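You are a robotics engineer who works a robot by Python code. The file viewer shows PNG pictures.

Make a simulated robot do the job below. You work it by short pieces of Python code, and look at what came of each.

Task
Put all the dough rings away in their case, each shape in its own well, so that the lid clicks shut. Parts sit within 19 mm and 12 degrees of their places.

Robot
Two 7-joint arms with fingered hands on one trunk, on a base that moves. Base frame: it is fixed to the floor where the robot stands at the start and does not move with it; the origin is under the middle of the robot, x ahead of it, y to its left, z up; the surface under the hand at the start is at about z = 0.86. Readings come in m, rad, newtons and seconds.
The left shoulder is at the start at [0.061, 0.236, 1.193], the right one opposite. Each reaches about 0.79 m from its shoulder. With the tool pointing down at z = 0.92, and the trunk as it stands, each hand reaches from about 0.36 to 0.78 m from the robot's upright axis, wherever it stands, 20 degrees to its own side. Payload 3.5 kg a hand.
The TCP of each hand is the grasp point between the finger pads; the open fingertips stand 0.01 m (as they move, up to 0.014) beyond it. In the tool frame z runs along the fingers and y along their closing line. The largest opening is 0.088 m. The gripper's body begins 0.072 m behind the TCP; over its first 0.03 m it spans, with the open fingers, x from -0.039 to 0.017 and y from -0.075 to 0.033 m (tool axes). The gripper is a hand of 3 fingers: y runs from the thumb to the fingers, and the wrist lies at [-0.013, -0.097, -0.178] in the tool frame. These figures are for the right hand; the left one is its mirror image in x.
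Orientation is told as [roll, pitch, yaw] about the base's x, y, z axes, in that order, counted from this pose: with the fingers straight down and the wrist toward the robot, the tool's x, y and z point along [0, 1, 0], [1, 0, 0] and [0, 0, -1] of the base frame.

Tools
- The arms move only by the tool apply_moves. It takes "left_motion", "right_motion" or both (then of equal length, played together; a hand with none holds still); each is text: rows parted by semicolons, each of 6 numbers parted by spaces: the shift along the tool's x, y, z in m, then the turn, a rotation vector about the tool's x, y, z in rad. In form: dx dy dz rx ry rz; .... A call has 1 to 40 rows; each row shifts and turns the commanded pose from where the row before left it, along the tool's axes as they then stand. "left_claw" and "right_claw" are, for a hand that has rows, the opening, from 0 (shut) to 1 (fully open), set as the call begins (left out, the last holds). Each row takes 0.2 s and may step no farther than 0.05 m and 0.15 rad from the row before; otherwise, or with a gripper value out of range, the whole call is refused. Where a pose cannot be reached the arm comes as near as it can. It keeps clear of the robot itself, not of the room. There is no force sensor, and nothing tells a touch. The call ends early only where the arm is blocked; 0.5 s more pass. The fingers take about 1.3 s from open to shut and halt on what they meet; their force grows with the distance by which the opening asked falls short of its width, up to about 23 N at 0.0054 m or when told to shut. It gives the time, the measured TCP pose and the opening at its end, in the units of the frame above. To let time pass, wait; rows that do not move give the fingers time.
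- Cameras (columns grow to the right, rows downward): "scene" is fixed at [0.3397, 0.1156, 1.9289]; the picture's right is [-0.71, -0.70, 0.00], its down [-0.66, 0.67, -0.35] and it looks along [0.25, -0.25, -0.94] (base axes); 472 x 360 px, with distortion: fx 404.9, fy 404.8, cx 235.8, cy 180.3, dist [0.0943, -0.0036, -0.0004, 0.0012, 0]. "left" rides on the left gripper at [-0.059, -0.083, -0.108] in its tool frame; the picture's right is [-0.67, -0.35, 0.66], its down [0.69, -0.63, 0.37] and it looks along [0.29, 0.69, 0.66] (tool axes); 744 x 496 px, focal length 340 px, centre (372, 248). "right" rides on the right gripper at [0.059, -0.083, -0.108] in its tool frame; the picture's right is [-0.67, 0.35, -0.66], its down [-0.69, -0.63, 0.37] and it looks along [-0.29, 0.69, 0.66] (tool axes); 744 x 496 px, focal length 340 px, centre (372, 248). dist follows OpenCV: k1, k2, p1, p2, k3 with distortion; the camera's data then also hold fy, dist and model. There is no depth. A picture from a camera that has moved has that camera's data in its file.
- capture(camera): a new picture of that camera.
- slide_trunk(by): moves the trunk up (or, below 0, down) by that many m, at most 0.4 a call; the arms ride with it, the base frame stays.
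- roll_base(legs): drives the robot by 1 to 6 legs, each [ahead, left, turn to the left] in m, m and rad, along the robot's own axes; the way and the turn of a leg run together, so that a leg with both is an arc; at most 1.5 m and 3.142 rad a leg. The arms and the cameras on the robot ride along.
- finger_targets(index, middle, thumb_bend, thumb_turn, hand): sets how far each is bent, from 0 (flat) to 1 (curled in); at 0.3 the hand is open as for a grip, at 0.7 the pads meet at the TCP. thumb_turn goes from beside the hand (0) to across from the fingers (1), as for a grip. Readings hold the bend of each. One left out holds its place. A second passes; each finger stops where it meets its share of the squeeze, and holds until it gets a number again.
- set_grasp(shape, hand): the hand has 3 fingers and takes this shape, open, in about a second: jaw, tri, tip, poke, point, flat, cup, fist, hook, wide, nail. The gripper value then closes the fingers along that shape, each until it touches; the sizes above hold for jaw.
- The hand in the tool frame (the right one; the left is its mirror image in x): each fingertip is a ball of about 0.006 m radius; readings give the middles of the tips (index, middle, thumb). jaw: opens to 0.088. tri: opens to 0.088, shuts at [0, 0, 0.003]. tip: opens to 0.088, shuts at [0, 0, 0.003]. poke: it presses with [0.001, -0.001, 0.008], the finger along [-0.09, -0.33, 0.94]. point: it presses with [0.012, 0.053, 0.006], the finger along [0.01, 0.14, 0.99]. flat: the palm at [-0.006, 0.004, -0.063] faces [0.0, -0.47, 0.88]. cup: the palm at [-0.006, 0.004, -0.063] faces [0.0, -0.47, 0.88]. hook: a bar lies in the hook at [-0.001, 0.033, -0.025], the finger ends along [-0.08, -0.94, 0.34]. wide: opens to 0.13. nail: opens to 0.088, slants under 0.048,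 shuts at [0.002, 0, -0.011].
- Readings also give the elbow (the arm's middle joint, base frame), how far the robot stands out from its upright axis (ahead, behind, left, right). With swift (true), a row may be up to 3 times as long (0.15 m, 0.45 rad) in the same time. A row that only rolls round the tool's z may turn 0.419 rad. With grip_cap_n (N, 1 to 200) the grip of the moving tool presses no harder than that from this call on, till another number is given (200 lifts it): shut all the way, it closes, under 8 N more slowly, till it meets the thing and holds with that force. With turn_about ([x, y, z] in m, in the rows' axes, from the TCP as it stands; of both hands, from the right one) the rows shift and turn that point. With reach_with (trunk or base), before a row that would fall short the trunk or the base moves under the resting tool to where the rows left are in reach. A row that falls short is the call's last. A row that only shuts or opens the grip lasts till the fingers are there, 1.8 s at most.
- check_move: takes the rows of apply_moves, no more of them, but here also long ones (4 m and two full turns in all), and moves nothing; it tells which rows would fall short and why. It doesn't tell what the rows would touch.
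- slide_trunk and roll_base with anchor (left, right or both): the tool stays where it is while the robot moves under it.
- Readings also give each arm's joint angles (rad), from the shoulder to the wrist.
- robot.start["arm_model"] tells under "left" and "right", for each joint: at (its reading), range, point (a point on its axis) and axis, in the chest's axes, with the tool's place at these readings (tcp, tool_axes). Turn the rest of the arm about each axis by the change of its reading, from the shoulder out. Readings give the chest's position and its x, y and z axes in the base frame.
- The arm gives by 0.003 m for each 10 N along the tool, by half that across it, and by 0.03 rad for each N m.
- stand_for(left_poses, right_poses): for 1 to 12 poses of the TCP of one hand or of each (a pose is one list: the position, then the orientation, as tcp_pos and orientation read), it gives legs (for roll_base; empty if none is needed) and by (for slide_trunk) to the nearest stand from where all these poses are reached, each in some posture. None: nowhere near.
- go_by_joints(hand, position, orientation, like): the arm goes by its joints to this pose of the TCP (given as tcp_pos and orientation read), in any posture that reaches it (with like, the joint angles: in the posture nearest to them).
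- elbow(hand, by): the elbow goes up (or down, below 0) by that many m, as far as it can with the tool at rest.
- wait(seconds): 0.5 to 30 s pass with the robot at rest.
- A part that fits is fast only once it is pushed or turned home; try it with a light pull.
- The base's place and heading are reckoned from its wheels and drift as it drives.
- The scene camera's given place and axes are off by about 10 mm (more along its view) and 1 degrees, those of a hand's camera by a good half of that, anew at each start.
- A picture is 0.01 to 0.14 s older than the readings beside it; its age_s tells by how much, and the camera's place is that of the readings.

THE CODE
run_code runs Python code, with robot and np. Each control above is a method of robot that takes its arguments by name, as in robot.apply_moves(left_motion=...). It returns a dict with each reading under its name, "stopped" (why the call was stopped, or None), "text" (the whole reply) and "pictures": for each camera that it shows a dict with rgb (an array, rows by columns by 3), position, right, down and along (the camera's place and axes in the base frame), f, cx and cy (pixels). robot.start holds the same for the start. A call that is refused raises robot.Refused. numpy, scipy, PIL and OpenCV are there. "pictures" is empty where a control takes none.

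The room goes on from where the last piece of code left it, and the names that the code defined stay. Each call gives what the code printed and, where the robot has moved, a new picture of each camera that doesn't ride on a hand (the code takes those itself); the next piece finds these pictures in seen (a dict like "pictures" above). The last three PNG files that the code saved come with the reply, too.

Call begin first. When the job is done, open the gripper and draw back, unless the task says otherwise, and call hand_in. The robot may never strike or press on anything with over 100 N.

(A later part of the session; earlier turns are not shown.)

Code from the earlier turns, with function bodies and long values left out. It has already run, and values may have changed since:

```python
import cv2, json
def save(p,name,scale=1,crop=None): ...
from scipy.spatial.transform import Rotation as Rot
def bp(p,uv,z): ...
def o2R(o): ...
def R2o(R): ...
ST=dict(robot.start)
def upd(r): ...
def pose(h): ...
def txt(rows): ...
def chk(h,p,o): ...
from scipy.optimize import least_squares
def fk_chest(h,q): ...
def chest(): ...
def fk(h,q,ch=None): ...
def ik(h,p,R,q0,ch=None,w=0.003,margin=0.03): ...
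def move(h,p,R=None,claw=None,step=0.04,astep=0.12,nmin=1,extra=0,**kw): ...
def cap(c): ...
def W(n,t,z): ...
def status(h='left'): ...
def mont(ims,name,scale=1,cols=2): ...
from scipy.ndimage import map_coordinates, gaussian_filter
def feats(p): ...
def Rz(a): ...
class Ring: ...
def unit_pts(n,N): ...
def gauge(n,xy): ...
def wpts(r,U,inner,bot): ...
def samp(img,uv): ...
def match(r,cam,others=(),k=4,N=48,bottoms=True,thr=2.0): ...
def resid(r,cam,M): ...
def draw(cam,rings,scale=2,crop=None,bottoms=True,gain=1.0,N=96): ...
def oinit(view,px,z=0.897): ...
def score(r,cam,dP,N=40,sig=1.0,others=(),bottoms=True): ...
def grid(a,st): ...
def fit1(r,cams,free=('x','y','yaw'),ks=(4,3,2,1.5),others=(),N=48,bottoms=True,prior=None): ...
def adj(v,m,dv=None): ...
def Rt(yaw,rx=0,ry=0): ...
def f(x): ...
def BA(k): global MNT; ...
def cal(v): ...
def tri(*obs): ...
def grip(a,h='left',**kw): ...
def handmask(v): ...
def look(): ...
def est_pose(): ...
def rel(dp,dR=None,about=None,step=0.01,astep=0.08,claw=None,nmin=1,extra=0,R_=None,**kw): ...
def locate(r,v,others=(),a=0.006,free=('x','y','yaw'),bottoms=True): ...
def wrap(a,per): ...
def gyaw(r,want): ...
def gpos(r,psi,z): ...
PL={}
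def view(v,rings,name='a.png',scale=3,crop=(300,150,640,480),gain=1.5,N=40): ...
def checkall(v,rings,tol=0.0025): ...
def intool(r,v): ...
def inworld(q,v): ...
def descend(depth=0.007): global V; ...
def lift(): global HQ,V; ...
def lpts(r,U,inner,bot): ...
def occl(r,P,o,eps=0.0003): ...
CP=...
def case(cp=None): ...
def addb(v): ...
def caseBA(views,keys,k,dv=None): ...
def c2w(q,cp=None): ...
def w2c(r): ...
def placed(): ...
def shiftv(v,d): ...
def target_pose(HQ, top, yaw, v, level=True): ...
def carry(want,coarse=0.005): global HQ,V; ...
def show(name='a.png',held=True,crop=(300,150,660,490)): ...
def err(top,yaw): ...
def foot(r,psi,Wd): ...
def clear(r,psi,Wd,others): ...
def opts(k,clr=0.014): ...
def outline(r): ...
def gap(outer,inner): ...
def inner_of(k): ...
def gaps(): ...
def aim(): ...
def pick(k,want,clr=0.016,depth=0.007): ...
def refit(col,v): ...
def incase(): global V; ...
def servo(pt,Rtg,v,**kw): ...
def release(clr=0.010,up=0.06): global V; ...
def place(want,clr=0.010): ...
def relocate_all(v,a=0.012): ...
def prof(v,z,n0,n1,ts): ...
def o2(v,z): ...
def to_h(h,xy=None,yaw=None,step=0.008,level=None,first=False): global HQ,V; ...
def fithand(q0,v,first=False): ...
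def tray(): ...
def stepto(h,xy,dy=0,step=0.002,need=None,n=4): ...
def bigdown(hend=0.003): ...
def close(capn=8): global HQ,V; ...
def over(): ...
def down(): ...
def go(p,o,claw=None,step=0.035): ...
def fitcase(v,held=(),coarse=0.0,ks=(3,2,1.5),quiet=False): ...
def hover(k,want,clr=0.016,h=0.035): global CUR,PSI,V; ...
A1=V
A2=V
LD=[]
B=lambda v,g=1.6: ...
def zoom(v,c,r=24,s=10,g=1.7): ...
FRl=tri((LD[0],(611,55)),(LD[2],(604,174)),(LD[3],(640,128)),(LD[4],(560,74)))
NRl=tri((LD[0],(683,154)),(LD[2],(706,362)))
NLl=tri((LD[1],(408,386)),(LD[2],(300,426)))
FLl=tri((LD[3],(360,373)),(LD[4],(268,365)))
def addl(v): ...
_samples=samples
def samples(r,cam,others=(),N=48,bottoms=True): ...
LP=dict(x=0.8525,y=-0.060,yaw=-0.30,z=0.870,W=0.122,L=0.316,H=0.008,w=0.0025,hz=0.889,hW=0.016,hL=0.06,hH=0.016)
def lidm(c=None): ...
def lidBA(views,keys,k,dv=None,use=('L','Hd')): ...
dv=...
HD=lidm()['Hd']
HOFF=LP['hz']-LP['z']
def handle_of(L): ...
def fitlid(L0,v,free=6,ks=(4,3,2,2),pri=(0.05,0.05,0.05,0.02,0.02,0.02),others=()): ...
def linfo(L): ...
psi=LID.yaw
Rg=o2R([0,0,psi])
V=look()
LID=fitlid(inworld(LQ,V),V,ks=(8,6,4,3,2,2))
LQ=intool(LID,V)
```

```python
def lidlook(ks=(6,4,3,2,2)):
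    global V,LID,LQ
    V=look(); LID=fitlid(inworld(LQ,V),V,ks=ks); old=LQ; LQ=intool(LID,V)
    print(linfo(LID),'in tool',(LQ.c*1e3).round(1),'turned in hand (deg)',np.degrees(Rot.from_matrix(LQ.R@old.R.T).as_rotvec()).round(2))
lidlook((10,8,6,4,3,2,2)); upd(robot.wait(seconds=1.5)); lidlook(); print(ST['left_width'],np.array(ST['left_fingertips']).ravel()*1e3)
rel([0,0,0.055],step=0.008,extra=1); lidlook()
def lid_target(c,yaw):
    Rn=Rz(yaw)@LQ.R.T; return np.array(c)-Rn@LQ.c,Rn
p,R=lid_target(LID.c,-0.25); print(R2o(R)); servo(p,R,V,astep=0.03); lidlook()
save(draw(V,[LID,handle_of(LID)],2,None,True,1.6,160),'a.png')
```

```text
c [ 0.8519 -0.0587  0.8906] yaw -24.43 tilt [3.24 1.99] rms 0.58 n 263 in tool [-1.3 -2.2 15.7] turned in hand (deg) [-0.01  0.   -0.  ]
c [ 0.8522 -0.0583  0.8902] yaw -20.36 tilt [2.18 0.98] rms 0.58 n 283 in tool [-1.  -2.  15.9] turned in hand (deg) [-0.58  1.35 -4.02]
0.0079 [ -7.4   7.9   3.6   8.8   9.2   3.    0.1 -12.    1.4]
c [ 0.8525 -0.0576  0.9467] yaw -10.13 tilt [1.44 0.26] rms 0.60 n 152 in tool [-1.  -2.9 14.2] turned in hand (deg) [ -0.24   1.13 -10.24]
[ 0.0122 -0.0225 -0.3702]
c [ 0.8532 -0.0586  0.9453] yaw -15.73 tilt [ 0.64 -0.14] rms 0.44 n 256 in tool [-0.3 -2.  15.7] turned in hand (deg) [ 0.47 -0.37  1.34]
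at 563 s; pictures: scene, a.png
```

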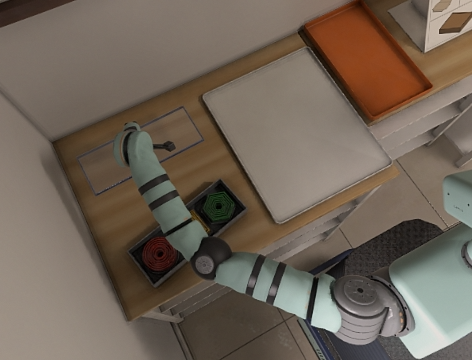

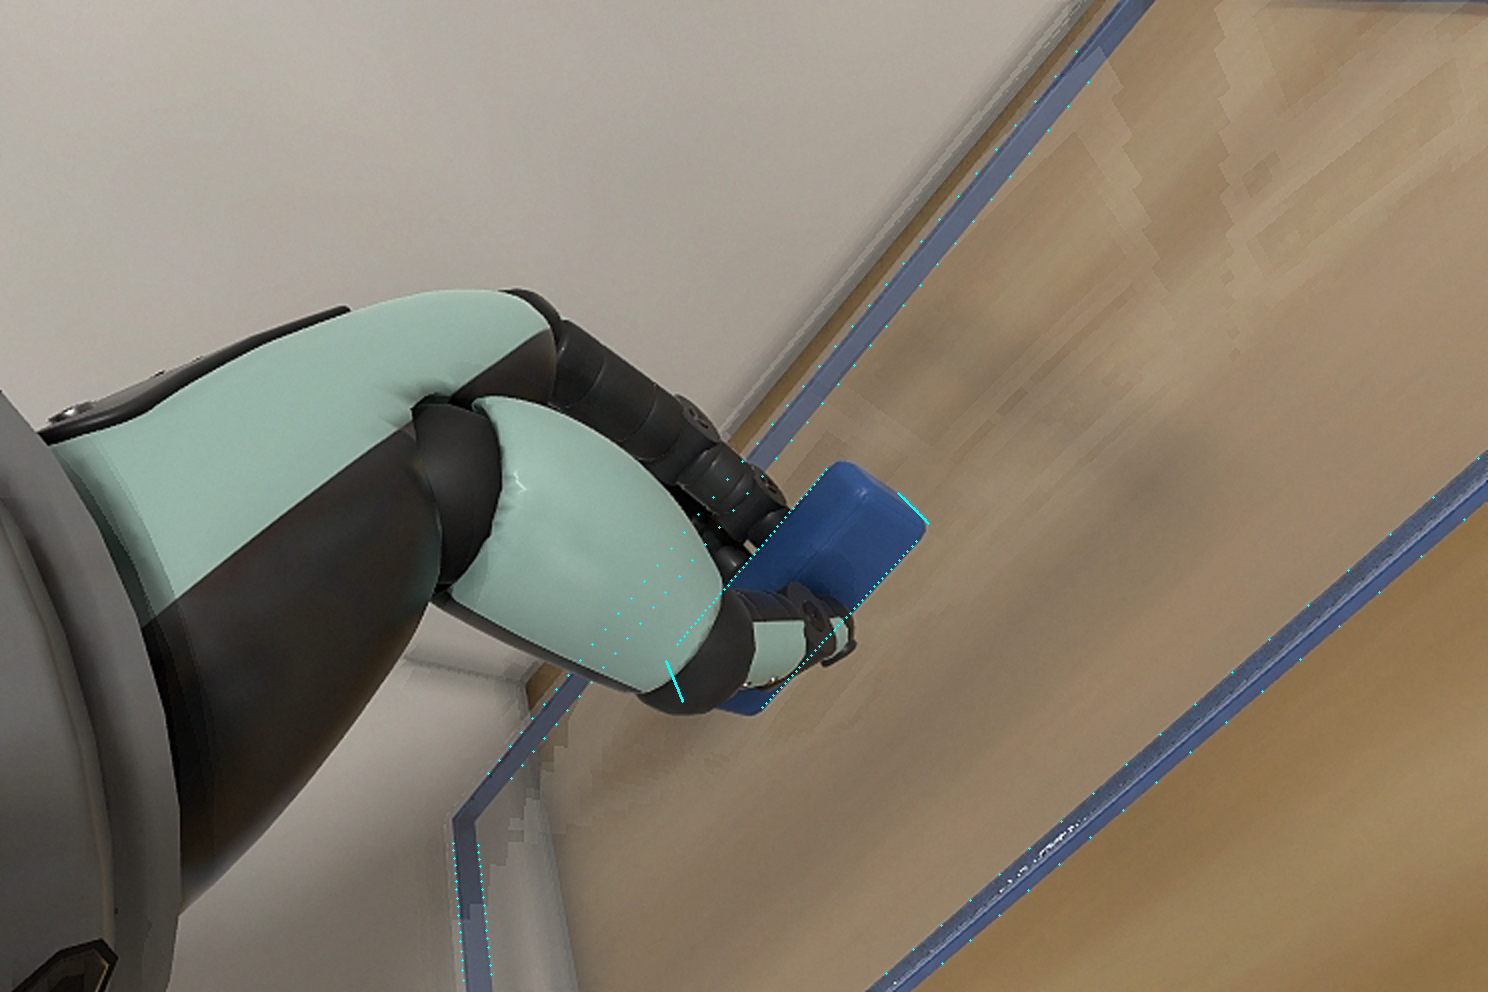

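```python
def lidlook(ks=(12,10,8,6,4,3,2,2),quiet=False):
    global V,LID,LQ
    V=look(); LID=fitlid(inworld(LQ,V),V,ks=ks); old=LQ; LQ=intool(LID,V)
    if not quiet: print('t %.1f'%ST['time'],linfo(LID),'in tool',(LQ.c*1e3).round(1),'yaw in hand %.1f'%np.degrees(LID.yaw-R2o(V['T'][1])[2]),np.array(ST['left_fingertips'])[:,1]*1e3)
for i in range(8):
    upd(robot.wait(seconds=0.5)); lidlook()
```

```text
t 563.7 c [ 0.8529 -0.0575  0.9448] yaw -20.04 tilt [1.42 0.23] rms 0.43 n 269 in tool [ 0.4 -2.  15.8] yaw in hand 1.2 [  9.1   8.9 -11.8]
t 564.2 c [ 0.853  -0.0573  0.9449] yaw -20.66 tilt [1.47 0.19] rms 0.44 n 272 in tool [ 0.6 -2.  15.9] yaw in hand 0.6 [  9.1   8.9 -11.8]
t 564.7 c [ 0.8534 -0.057   0.9447] yaw -20.62 tilt [ 0.47 -0.86] rms 0.46 n 282 in tool [ 1.1 -1.9 16. ] yaw in hand 0.6 [  9.1   8.9 -11.8]
t 565.2 c [ 0.8533 -0.0571  0.9447] yaw -20.64 tilt [ 0.51 -0.68] rms 0.48 n 279 in tool [ 1.  -1.9 16. ] yaw in hand 0.6 [  9.1   8.9 -11.8]
t 565.7 c [ 0.8533 -0.0571  0.9447] yaw -20.65 tilt [ 0.51 -0.66] rms 0.46 n 279 in tool [ 1.  -1.9 16. ] yaw in hand 0.6 [  9.1   8.9 -11.8]
t 566.2 c [ 0.8533 -0.0571  0.9447] yaw -20.65 tilt [ 0.46 -0.68] rms 0.44 n 279 in tool [ 0.9 -1.9 16.1] yaw in hand 0.6 [  9.1   8.9 -11.8]
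t 566.7 c [ 0.8534 -0.057   0.9447] yaw -20.67 tilt [ 0.53 -0.66] rms 0.47 n 277 in tool [ 1.1 -1.9 16. ] yaw in hand 0.5 [  9.1   8.9 -11.8]
t 567.2 c [ 0.8533 -0.057   0.9447] yaw -20.66 tilt [ 0.47 -0.66] rms 0.44 n 280 in tool [ 1.  -1.9 16.1] yaw in hand 0.6 [  9.1   8.9 -11.8]
at 567 s; pictures: scene
```

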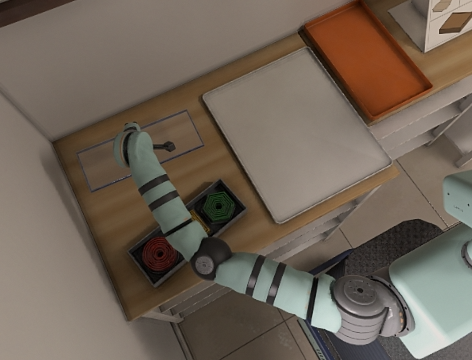

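```python
def tocase(v):
    R=Rz(CP['yaw']).T; o=dict(v); o['position']=R@(v['position']-[CP['x'],CP['y'],0])
    for k in('right','down','along'): o[k]=R@v[k]
    return o
keep=dict(CP); VC=[]
for v in (A1,A2):
    v=fitcase(v,coarse=0.004); VC.append(tocase(v))
CP.update(keep)
for k in PL:
    q=PL[k].copy(); q.c[2]=0.8964; q2=fit1(q,VC,('x','y','yaw'),ks=(2.5,2,1.5),others=list(PL.values()),N=96,bottoms=False); PL[k]=q2
print({k:round(PL[k].rms,2) for k in PL})
def fitcase2(v,held=(),ks=(3,2,1.5),full=False):
    addb(v); old=np.array([CP['x'],CP['y'],CP['yaw']]); LM=[k for k in PL if k[1] in '135']; x=np.r_[old,0,0,0]; P0=v['position']
    def models(x):
        cp=dict(CP); cp.update(x=x[0],y=x[1],yaw=x[2]); return {k:c2w(PL[k],cp) for k in LM}
    def cam(x):
        o=adj(v,np.zeros(6),np.r_[0,0,x[3],x[4],x[5],0]); A=Rot.from_rotvec([x[4],x[5],0]).as_matrix(); o['T']=(o['position']+A@(v['T'][0]-P0),A@v['T'][1]); return o
    for k in ks:
        cs=models(x); c=cam(x); c['M']={}; Ms=[(nm,match(r,c,[case()['b']]+list(held),k,N=60,bottoms=False)) for nm,r in cs.items()]; Ms=[m for m in Ms if m[1] is not None]
        def f(x):
            cs=models(x); c=cam(x); return np.concatenate([resid(cs[nm],c,M) for nm,M in Ms]+[[x[3]/0.0006*0.5,(x[2]-old[2])/0.005*0.5,x[4]/0.001*0.5,x[5]/0.001*0.5]])
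        s=least_squares(f,x,loss='soft_l1',f_scale=0.3,x_scale=0.001,max_nfev=20); x=s.x
    CP.update(x=x[0],y=x[1],yaw=x[2]); o=cam(x); o['info']='case shift %s dz %.1f rms %.2f n %d'%(((x[:3]-old)*1e3).round(1),x[3]*1e3,1.48*np.median(np.abs(s.fun)),len(s.fun)); return o
ZB=CP['zb']
def lidrel():
    q=w2c(LID); e=LID.ext+LID.D/2; cs=[q.c+q.R@np.array([sx*LID.D/2,sy*e,0]) for sx,sy in((1,1),(-1,1),(-1,-1),(1,-1))]
    return q,np.array([c[2]-ZB for c in cs])
def lidstate(ks=(8,6,4,3,2,2)):
    global V,LID,LQ
    V=look(); L0=inworld(LQ,V); V=fitcase2(V,[L0,handle_of(L0)]); LID=fitlid(inworld(LQ,V),V,ks=ks); LQ=intool(LID,V); q,hs=lidrel()
    print('lid off (%.1f,%.1f) yaw %.2f corners above seat'%(q.c[0]*1e3,q.c[1]*1e3,np.degrees(q.yaw)),(hs*1e3).round(1),'| in tool',(LQ.c*1e3).round(1),'hand yaw %.1f'%np.degrees(LID.yaw-R2o(V['T'][1])[2]),'rms %.2f n %d'%(LID.rms,LID.n_),V['info']); return q,hs
def lshow(name='a.png'): save(draw(V,[LID,handle_of(LID),case()['b']]+[c2w(PL[k]) for k in PL if k[1]=='1'],2,(180,0,744,496),True,1.7,160),name)
p,R=lid_target([CP['x'],CP['y'],0.945],CP['yaw']); print(chk('left',p,R2o(R))[:60])
servo(p,R,V,step=0.008,astep=0.01,extra=2); upd(robot.wait(seconds=1.5)); status(); lidstate((12,10,8,6,4,3,2,2)); lshow()
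```

```text
case shift [-0.3  1.1  2.4] dz 0.0 rms 0.19 n 539
case shift [-0.3 -1.  -1.8] dz -0.0 rms 0.30 n 948
{'r7': np.float64(0.29), 'g6': np.float64(0.17), 'g5': np.float64(0.25), 'g4': np.float64(0.26), 'g3': np.float64(0.3), 'y6': np.float64(0.47), 'y5': np.float64(0.6), 'y4': np.float64(0.47), 'r6': np.float64(0.34), 'g2': np.float64(0.3), 'g1': np.float64(0.26), 'r5': np.float64(0.31), 'y3': np.float64(0.52), 'y2': np.float64(0.5), 'y1': np.float64(0.36), 'r4': np.float64(0.28), 'r3': np.float64(0.3), 'r2': np.float64(0.27), 'r1': np.float64(0.23)}
every row is in reach
left fingertips at the last pose, as n
tcp [0.6131 0.0007 0.9601] nt [0.5873 0.176 ] o [ 0.004 -0.033 -0.108] w 0.0074 elb [0.2363 0.2154] 1.2788 q [0.401, 2.279, -0.553, 2.143, 1.536, -0.536, 1.131] out [0.487, 0.26, 0.55, 0.604]
lid off (-0.9,-1.6) yaw 1.13 corners above seat [41.5 42.1 44.5 43.9] | in tool [ 0.5 -2.1 16.2] hand yaw 1.7 rms 0.46 n 268 case shift [-0.4  0.5 -1.4] dz -0.7 rms 0.29 n 961
at 576 s; pictures: scene, a.png
```

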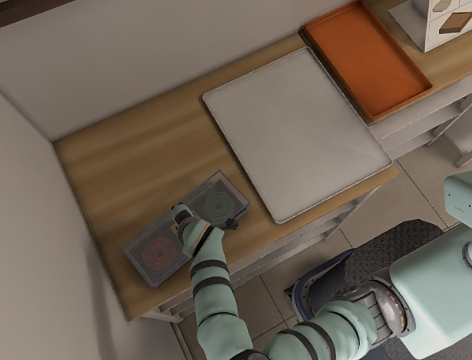

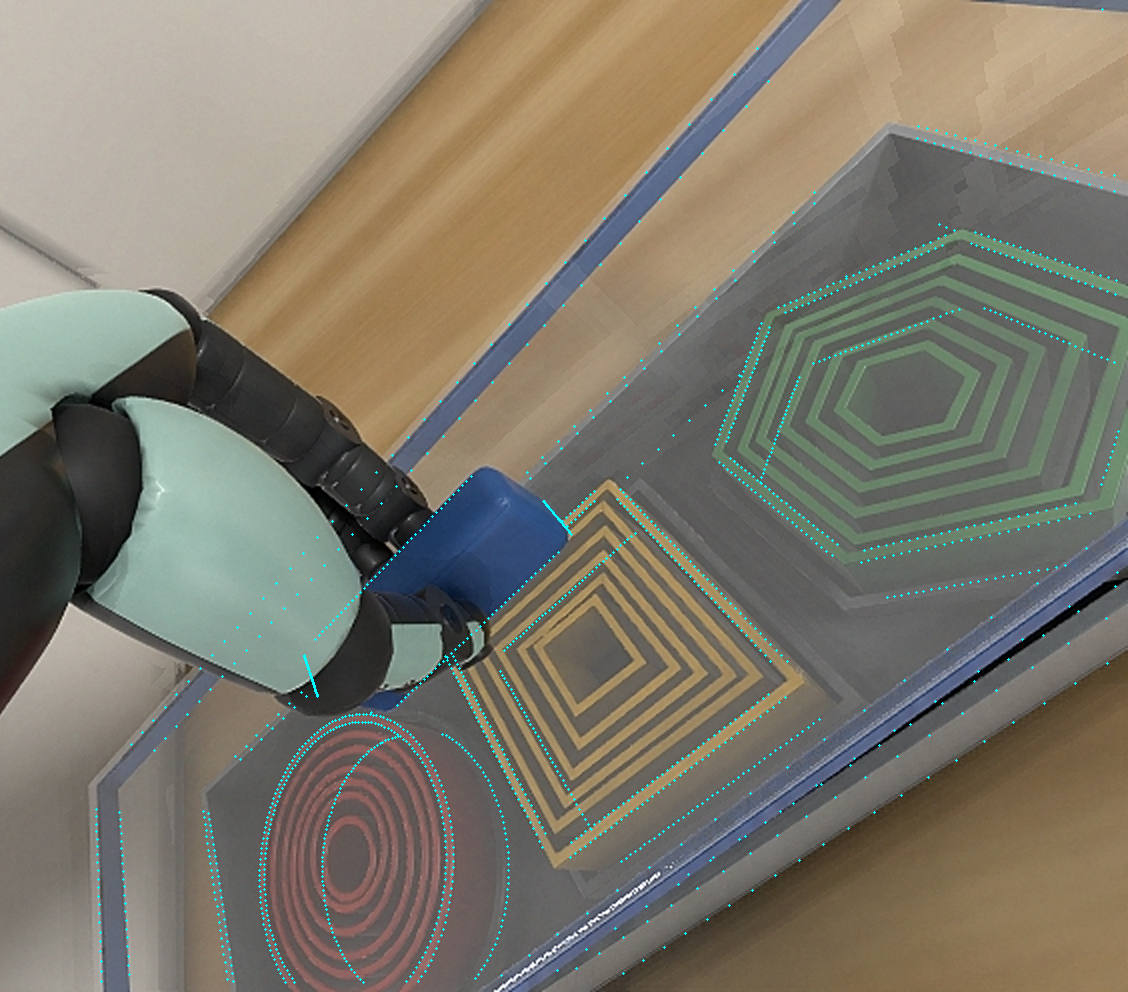

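```python
def lid_to(h,gain=1.0,step=0.003,xy=(0,0),dyaw=0,wait=0.6,level=True):
    q,hs=lidrel(); c=np.array([CP['x'],CP['y'],ZB+h])+Rz(CP['yaw'])@np.r_[np.array(xy)*gain+q.c[:2]*(1-gain),0]
    rv=Rot.from_matrix(Rz(CP['yaw']+dyaw)@LID.R.T).as_rotvec()*gain
    if not level: rv[:2]=0
    Rn=Rot.from_rotvec(rv).as_matrix()@V['T'][1]; servo(c-Rn@LQ.c,Rn,V,step=step,astep=0.006)
    if wait: upd(robot.wait(seconds=wait))
    return lidstate((6,4,3,2,2))
lid_to(0.022); lid_to(0.013,0.8); lshow()
mont([zoom(V,(235,395),40,6),zoom(V,(600,40),40,6),zoom(V,(560,400),40,6),zoom(V,(700,295),40,6),zoom(V,(470,160),40,6),zoom(V,(260,455),40,6)],'m1.png',cols=3)
```

```text
lid off (0.3,0.8) yaw 0.19 corners above seat [22.7 22.3 21.3 21.6] | in tool [ 0.5 -2.1 16.4] hand yaw 1.8 rms 0.40 n 271 case shift [ 0.2 -0.1  0.8] dz -0.8 rms 0.31 n 886
lid off (-0.7,0.7) yaw -0.43 corners above seat [12.5 12.  14.7 15.2] | in tool [ 0.6 -2.1 15.9] hand yaw 1.1 rms 0.39 n 250 case shift [ 0.5 -0.2 -0.3] dz -0.9 rms 0.28 n 844
at 580 s; pictures: scene, a.png, m1.png
```

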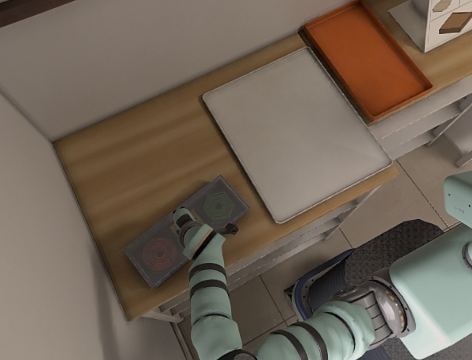

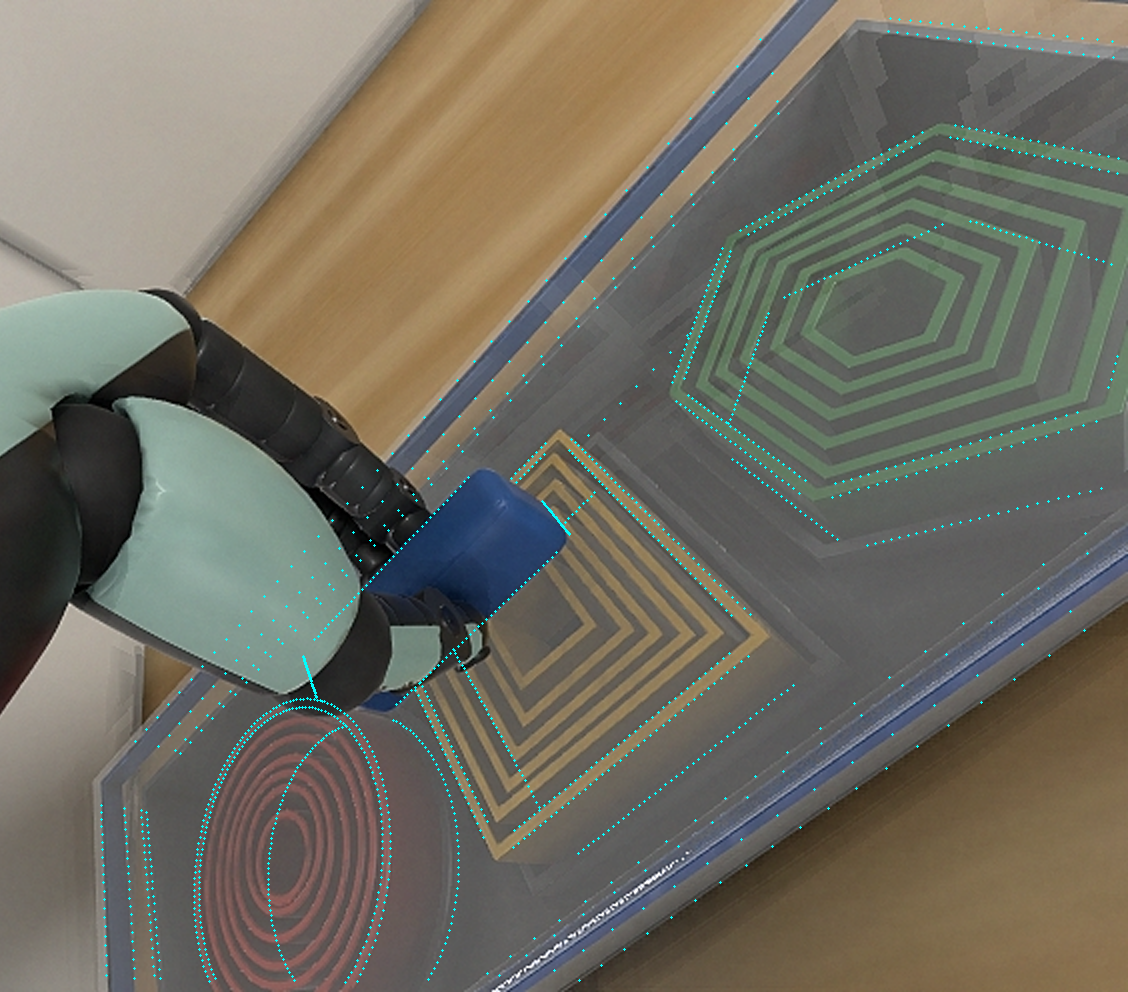

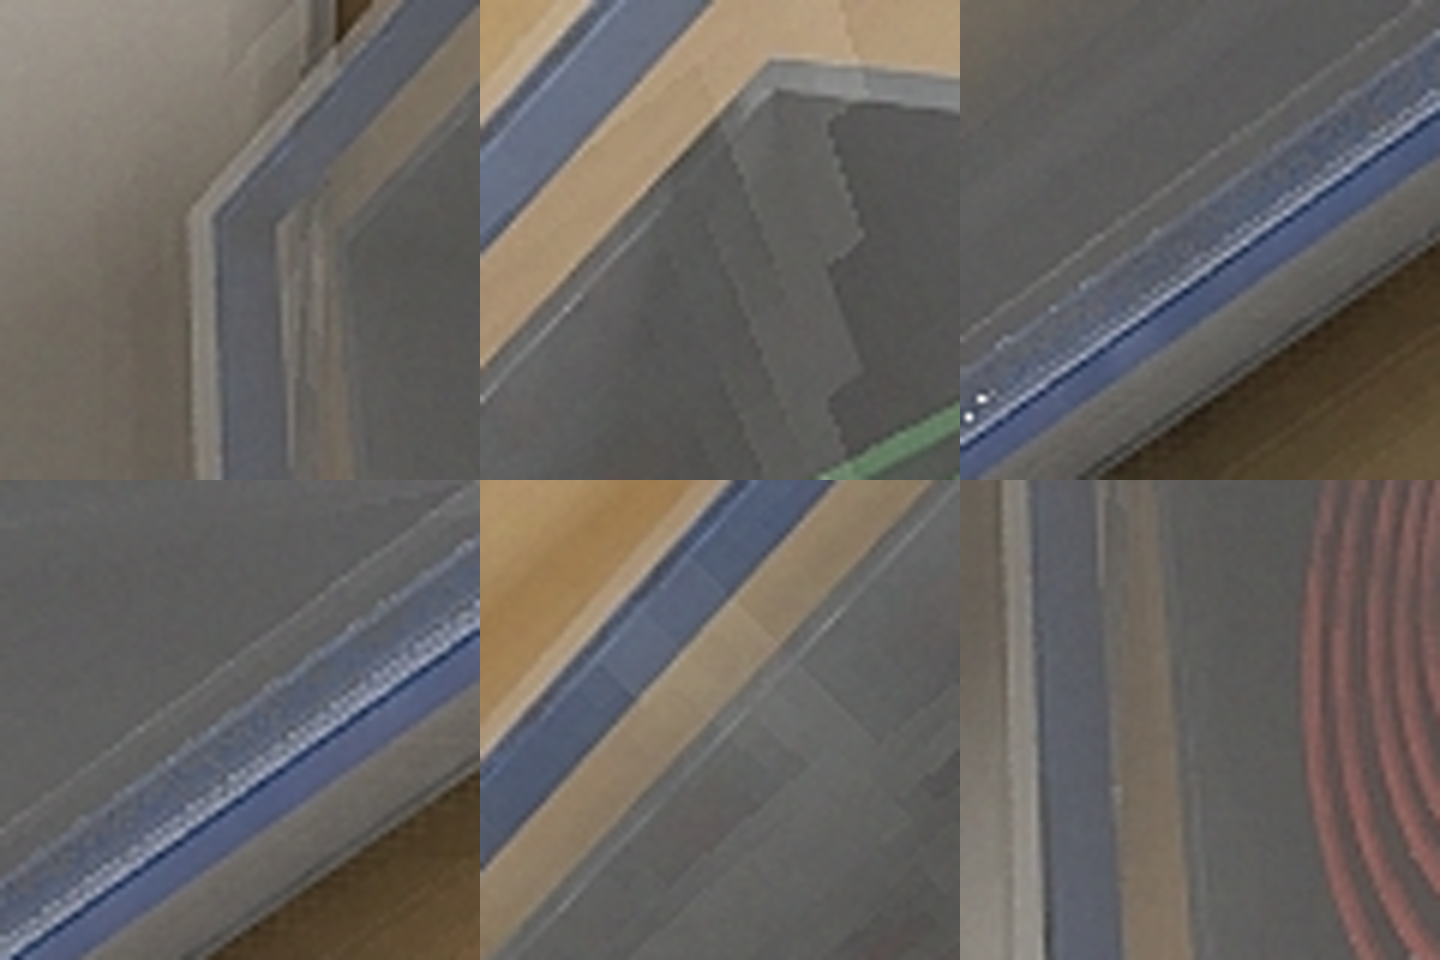

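```python
def worst(q): return max(abs(q.c[0])+abs(q.yaw)*0.156,abs(q.c[1])+abs(q.yaw)*0.058)*1e3
for i in range(8):
    q,hs=lid_to(0.0105,0.7,step=0.002); print('  worst %.1f'%worst(q))
    if worst(q)<0.9 and np.ptp(hs)<0.003: break
if worst(q)<1.1:
    q,hs=lid_to(0.003,0.5,step=0.0015); print('  worst %.1f'%worst(q))
lshow()
```

```text
lid off (0.6,0.4) yaw -0.42 corners above seat [ 9.6  9.  11.6 12.1] | in tool [ 0.8 -2.1 15.9] hand yaw 1.1 rms 0.37 n 263 case shift [-0.5  0.7 -0.9] dz -0.6 rms 0.29 n 837
  worst 1.8
lid off (-0.0,0.1) yaw 0.09 corners above seat [ 9.6 10.2 11.2 10.6] | in tool [ 0.8 -2.1 16. ] hand yaw 1.1 rms 0.35 n 259 case shift [ 0.6 -0.3  1.5] dz -0.4 rms 0.30 n 842
  worst 0.3
lid off (0.4,-0.4) yaw 0.05 corners above seat [1.8 2.8 3.6 2.6] | in tool [ 0.8 -2.1 16. ] hand yaw 1.1 rms 0.11 n 172 case shift [ 0.2  0.4 -0.3] dz -0.6 rms 0.31 n 822
  worst 0.6
at 584 s; pictures: scene, a.png
```

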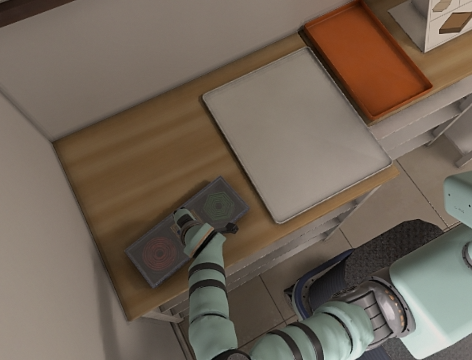

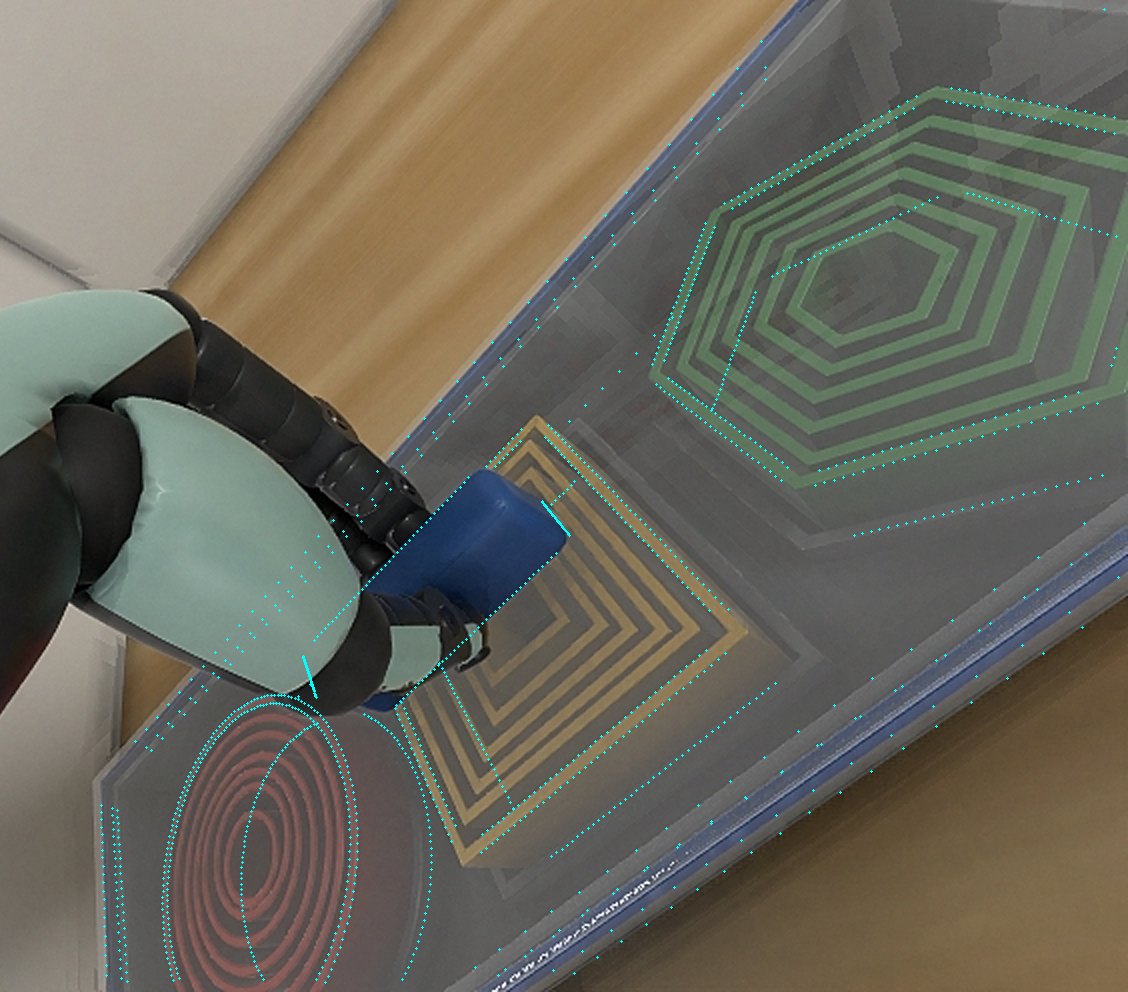

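```python
def lidstate(ks=(4,3,2,2)):
    global V,LID,LQ
    V=look(); L0=inworld(LQ,V); V=fitcase2(V,[L0,handle_of(L0)]); LID=fitlid(inworld(LQ,V),V,ks=ks,others=[case()['b']]); LQ=intool(LID,V); q,hs=lidrel()
    print('lid off (%.1f,%.1f) yaw %.2f corners above seat'%(q.c[0]*1e3,q.c[1]*1e3,np.degrees(q.yaw)),(hs*1e3).round(1),'| in tool',(LQ.c*1e3).round(1),'tcp z %.4f'%V['T'][0][2],'rms %.2f n %d'%(LID.rms,LID.n_),V['info']); return q,hs
for d in (0.002,0.002,0.002):
    rel([0,0,-d],step=0.001,extra=2); lidstate((5,4,3,2,2)); print(np.array(ST['left_fingertips']).ravel()*1e3)
lshow()
```

```text
lid off (0.1,0.6) yaw 0.02 corners above seat [-0.4  0.5  1.6  0.8] | in tool [ 0.9 -2.1 16.1] tcp z 0.9170 rms 0.17 n 172 case shift [-0.2 -0.2  0.6] dz -1.0 rms 0.29 n 820
[ -2.8   9.1   2.9  10.7   8.9   3.1   1.2 -11.7   2.1]
lid off (-0.0,-0.0) yaw 0.03 corners above seat [-0.9 -0.4 -0.3 -0.8] | in tool [ 0.9 -2.  15.9] tcp z 0.9156 rms 0.13 n 140 case shift [-0.3 -0.5 -0.3] dz -0.8 rms 0.30 n 824
[ -2.8   9.1   2.9  10.7   8.9   3.1   1.2 -11.7   2.1]
lid off (-0.0,-0.0) yaw 0.03 corners above seat [-0.9 -0.5 -0.7 -1. ] | in tool [ 1.  -2.2 15.5] tcp z 0.9151 rms 0.10 n 174 case shift [-0.2  0.4  0.9] dz -0.6 rms 0.31 n 823
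[ -3.1   7.9   2.6  10.7   8.9   3.1   1.2 -11.7   2.1]
at 587 s; pictures: scene, a.png
```

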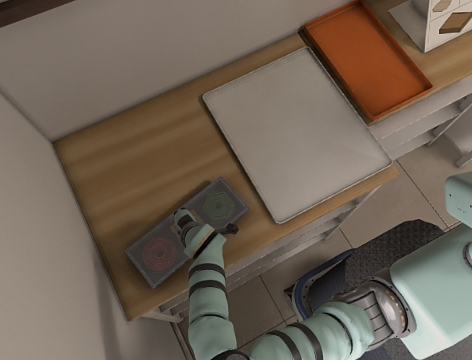

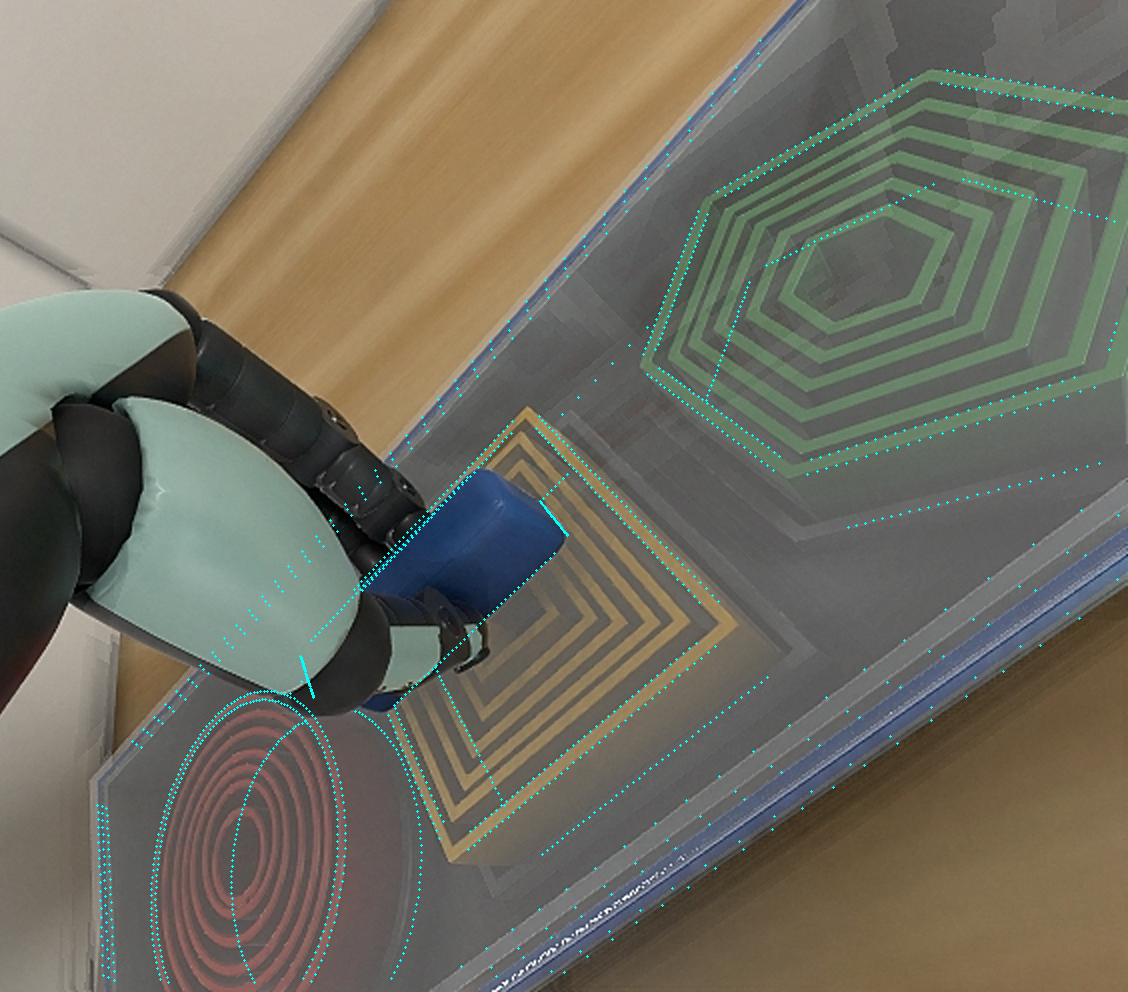

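```python
for d in (0.0025,0.0025):
    r=rel([0,0,-d],step=0.00125,extra=2); lidstate(); print(np.array(ST['left_fingertips']).ravel()*1e3,ST['left_tcp_pos'])
    if r['stopped']: break
for d in (0.003,0.002,0.002):
    r=rel([0,0,d],step=0.001,extra=2); lidstate(); print(ST['left_tcp_pos'])
```

```text
lid off (-0.1,-0.1) yaw 0.04 corners above seat [-0.9 -0.4 -0.4 -0.9] | in tool [ 1.3 -2.2 15.1] tcp z 0.9147 rms 0.10 n 150 case shift [ 0.5 -0.2 -0.2] dz -0.8 rms 0.30 n 827
[ -3.3   9.5   2.9  10.7   8.9   3.1   1.2 -11.7   2.1] [0.6155, 0.0003, 0.9157]
lid off (-0.1,-0.1) yaw 0.03 corners above seat [-0.9 -0.3 -0.3 -0.9] | in tool [ 1.  -2.3 14.5] tcp z 0.9143 rms 0.12 n 160 case shift [ 0.4 -0.4 -1. ] dz -0.8 rms 0.29 n 810
[ -2.8   7.6   3.1  10.7   8.9   3.1   1.2 -11.7   2.1] [0.6156, 0.0005, 0.9152]
lid off (-0.0,-0.1) yaw 0.03 corners above seat [-0.8 -0.5 -0.6 -1. ] | in tool [ 1.2 -2.3 15.1] tcp z 0.9147 rms 0.08 n 175 case shift [ 0.3 -0.4  0.5] dz -1.2 rms 0.30 n 815
[0.6157, 0.0003, 0.9156]
lid off (-0.1,-0.2) yaw 0.03 corners above seat [-0.8 -0.3 -0.5 -1. ] | in tool [ 0.9 -2.4 15.5] tcp z 0.9151 rms 0.09 n 165 case shift [-0.3  0.7 -0.8] dz -0.5 rms 0.29 n 812
[0.6157, 0.0005, 0.9161]
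lid off (-0.3,0.3) yaw 0.04 corners above seat [-0.7 -0.3 -0.4 -0.8] | in tool [ 0.9 -2.3 15.8] tcp z 0.9155 rms 0.13 n 173 case shift [-0.2  0.4 -0.2] dz -0.3 rms 0.30 n 823
[0.6152, 0.0019, 0.9161]
at 593 s; pictures: scene
```

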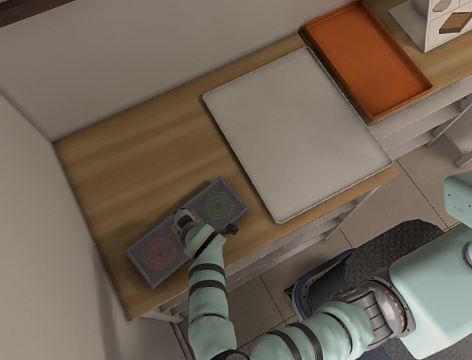

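```python
for d in (0.002,0.0015):
    r=rel([0,0,d],step=0.001,extra=2); q,hs=lidstate(); print(ST['left_tcp_pos'],V['position'][2]-V['T'][0][2])
    if hs.mean()>0.0005: break
```

```text
lid off (-0.3,-0.3) yaw 0.02 corners above seat [-0.1 -0.3  1.5  1.6] | in tool [ 0.7 -2.2 15.8] tcp z 0.9168 rms 0.12 n 175 case shift [-0.7  0.3  0.1] dz -1.1 rms 0.32 n 822
[0.6134, 0.0007, 0.9177] 0.10352073473820245
at 594 s; pictures: scene
```

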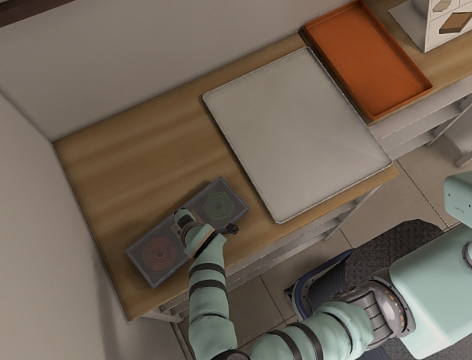

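```python
for d in (0.002,):
    r=rel([0,0,d],step=0.001,extra=2); q,hs=lidstate(); print(ST['left_tcp_pos'])
lshow()
```

```text
lid off (-0.2,-0.9) yaw -0.02 corners above seat [1.5 1.5 3.5 3.5] | in tool [-0.2 -2.3 16. ] tcp z 0.9188 rms 0.16 n 160 case shift [ 0.2 -0.5  0.4] dz -1.4 rms 0.29 n 822
[0.6151, 0.0018, 0.9203]
at 595 s; pictures: scene, a.png
```

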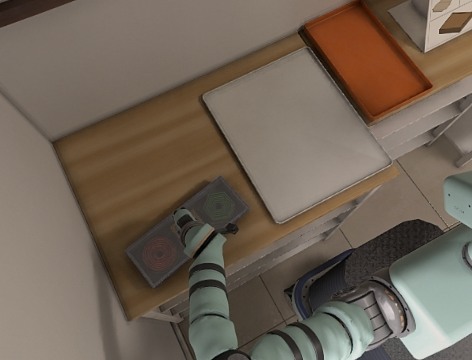

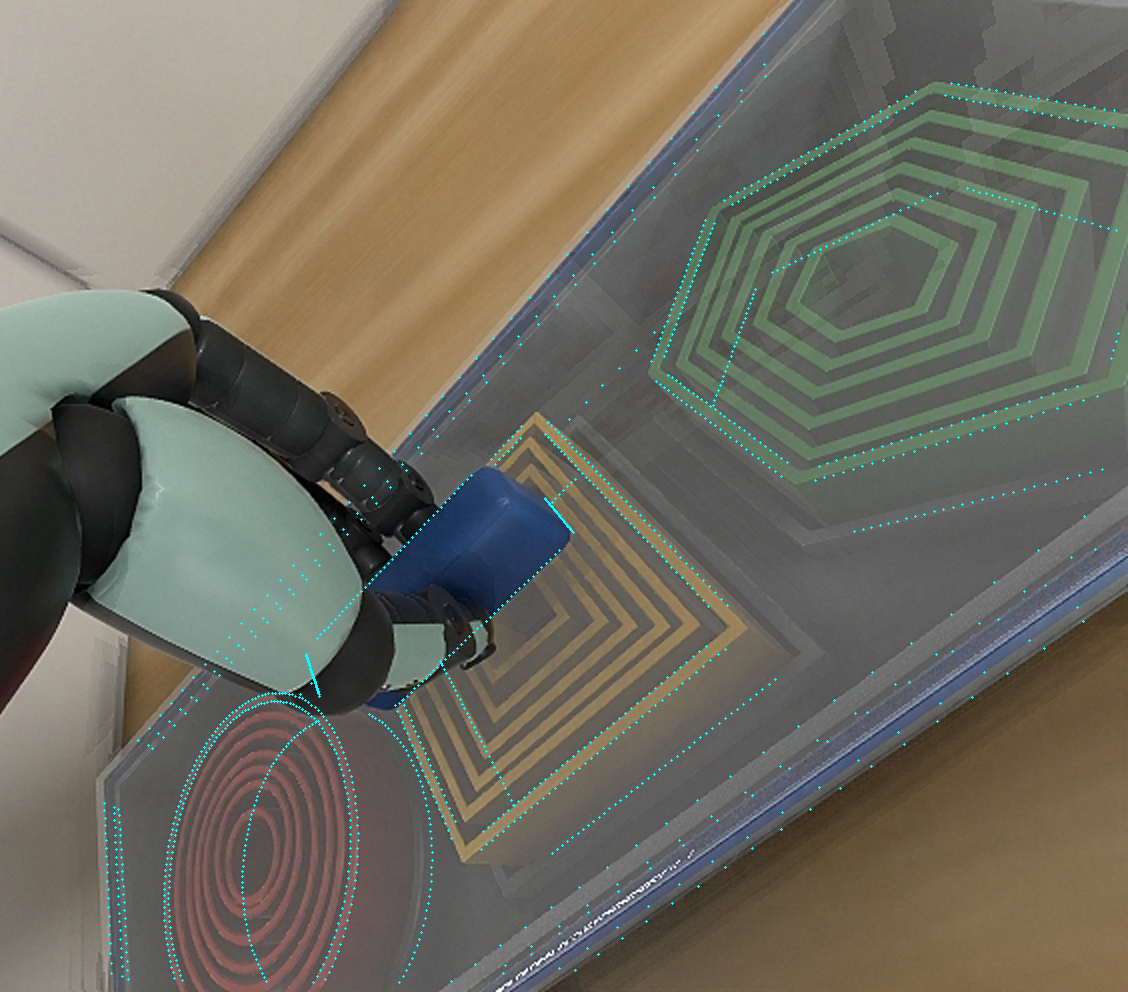

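```python
q,hs=lid_to(0.0005,0.8,step=0.001); z0=V['T'][0][2]-hs.mean()-0.0006; cmd=hs.mean()+0.0006; print('tcp z at seat',z0)
def push(d,step=0.0015):
    global cmd
    r=rel([0,0,-d],step=step,extra=2); cmd-=d; q,hs=lidstate()
    print('   cmd %.1f mm, tcp %.1f mm, est. force %.0f N'%(cmd*1e3,(V['T'][0][2]-z0)*1e3,(V['T'][0][2]-z0-cmd)/0.0003),np.array(ST['left_fingertips']).ravel()*1e3); return r,hs
for d in (0.005,0.004,0.003,0.003):
    r,hs=push(d)
    if r['stopped']: break
```

```text
lid off (-0.4,-0.7) yaw 0.00 corners above seat [2.8 2.6 0.  0.2] | in tool [ 0.1 -2.  15.9] tcp z 0.9176 rms 0.09 n 175 case shift [-0.1  0.1  0.6] dz -0.2 rms 0.27 n 816
tcp z at seat 0.915632822269702
lid off (-0.4,-0.8) yaw 0.00 corners above seat [-0.8 -0.3 -0.5 -1. ] | in tool [-0.  -2.2 15.2] tcp z 0.9149 rms 0.10 n 168 case shift [-0.2  0.4 -1.9] dz -0.2 rms 0.28 n 816
   cmd -3.0 mm, tcp -0.8 mm, est. force 7 N [ -5.3   8.7   2.6  10.7   8.1   3.5   0.1 -12.6   2.3]
lid off (-0.4,-0.7) yaw 0.01 corners above seat [-0.8 -0.3 -0.6 -1.1] | in tool [ 0.3 -2.2 14.4] tcp z 0.9140 rms 0.10 n 173 case shift [ 0.5 -1.2  2.7] dz -1.0 rms 0.29 n 818
   cmd -7.0 mm, tcp -1.6 mm, est. force 18 N [ -5.3   8.7   2.6  10.6   8.6   1.8   0.1 -12.6   2.3]
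lid off (0.0,-0.4) yaw -0.01 corners above seat [-0.9 -0.3 -0.3 -0.9] | in tool [ 0.5 -2.3 13.7] tcp z 0.9134 rms 0.11 n 138 case shift [-0.1  0.5 -0.5] dz -0.7 rms 0.27 n 807
   cmd -10.0 mm, tcp -2.2 mm, est. force 26 N [ -5.2   7.5   3.   10.6   8.6   1.8   0.1 -12.6   2.3]
lid off (0.3,-0.1) yaw -0.02 corners above seat [-0.8 -0.1 -0.1 -0.8] | in tool [-0.3 -2.4 13. ] tcp z 0.9130 rms 0.13 n 165 case shift [ 0.1  0.8 -0.1] dz -0.4 rms 0.31 n 807
   cmd -13.0 mm, tcp -2.6 mm, est. force 35 N [ -6.8   7.3   3.6   9.4   9.    2.6   0.1 -12.6   2.3]
at 601 s; pictures: scene
```

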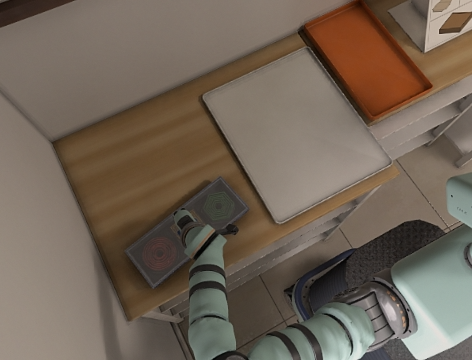

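```python
upd(robot.wait(seconds=1.0)); lidstate()
for d in (-0.008,-0.004,-0.002,-0.002):
    r,hs=push(d,0.002)
```

```text
lid off (0.4,-0.1) yaw -0.02 corners above seat [-0.8 -0.2 -0.3 -0.8] | in tool [-0.4 -2.3 13.1] tcp z 0.9130 rms 0.11 n 174 case shift [-0.1 -0.  -0.1] dz -0.4 rms 0.28 n 803
lid off (0.4,-0.3) yaw -0.00 corners above seat [-0.6 -0.2 -0.4 -0.9] | in tool [-0.9 -2.4 14.5] tcp z 0.9144 rms 0.13 n 178 case shift [-1.  -0.5 -0.6] dz -0.3 rms 0.31 n 813
   cmd -5.0 mm, tcp -1.3 mm, est. force 12 N [ -7.5   8.    3.2   9.1   9.1   2.2  -0.9 -11.9   2.5]
lid off (0.4,-0.2) yaw -0.01 corners above seat [-0.6 -0.2 -0.4 -0.8] | in tool [-0.9 -2.4 15. ] tcp z 0.9149 rms 0.09 n 176 case shift [ 0.7 -0.7 -1.4] dz 0.0 rms 0.30 n 806
   cmd -1.0 mm, tcp -0.8 mm, est. force 1 N [ -7.5   8.    3.2   9.1   9.1   2.2  -0.9 -11.9   2.5]
lid off (0.4,-0.2) yaw -0.01 corners above seat [-0.7 -0.1 -0.3 -0.8] | in tool [-1.  -2.6 15.7] tcp z 0.9156 rms 0.11 n 171 case shift [ 0.  -0.4  1.3] dz -0.1 rms 0.30 n 813
   cmd 1.0 mm, tcp -0.1 mm, est. force -4 N [ -7.5   8.    3.2   9.1   9.1   2.2  -1.5 -13.2   1.6]
lid off (0.1,0.0) yaw -3.34 corners above seat [-0.1  0.7  0.1 -0.6] | in tool [-0.9 -2.6 16.2] tcp z 0.9166 rms 0.22 n 165 case shift [-0.7  0.9 -6.2] dz -1.1 rms 0.69 n 386
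   cmd 3.0 mm, tcp 1.0 mm, est. force -7 N [ -7.5   8.    3.2   9.1   9.1   2.2  -0.5 -12.5   1.6]
at 607 s; pictures: scene
```

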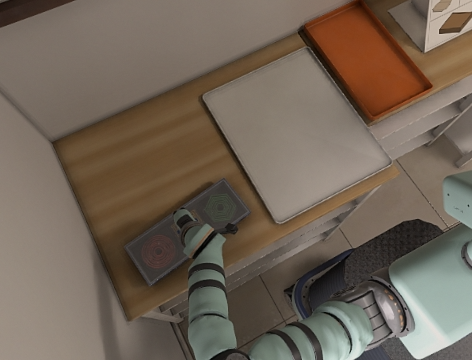

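```python
keep=dict(CP)
CP['yaw']=LID.yaw; CP['x'],CP['y']=LID.c[:2]; lidstate()
rel([0,0,-0.004],step=0.001,extra=3); upd(robot.wait(seconds=0.6))
V=look(); LID=fitlid(inworld(LQ,V),V,ks=(10,8,6,4,3,2),others=[]); LQ=intool(LID,V); print(linfo(LID))
CP['yaw']=LID.yaw; CP['x'],CP['y']=LID.c[:2]; lidstate(); print('case moved',(CP['x']-keep['x'])*1e3,(CP['y']-keep['y'])*1e3,np.degrees(CP['yaw']-keep['yaw'])); lshow()
```

```text
lid off (0.4,-0.1) yaw -0.02 corners above seat [-0.8 -0.4 -0.5 -0.9] | in tool [-0.9 -2.6 16.3] tcp z 0.9160 rms 0.18 n 178 case shift [-0.1 -0.1  0.2] dz -1.8 rms 0.31 n 797
c [0.6131 0.0021 0.9   ] yaw -9.44 tilt [0.31 0.02] rms 0.07 n 177
lid off (0.4,-0.0) yaw 0.01 corners above seat [-0.8 -0.3 -0.4 -0.9] | in tool [ 0.6 -2.5 15.4] tcp z 0.9151 rms 0.08 n 178 case shift [-0.2  0.2 -0. ] dz -0.5 rms 0.29 n 812
case moved 0.6125326837509437 -0.6800101538713896 -3.4418165192525993
at 609 s; pictures: scene, a.png
```

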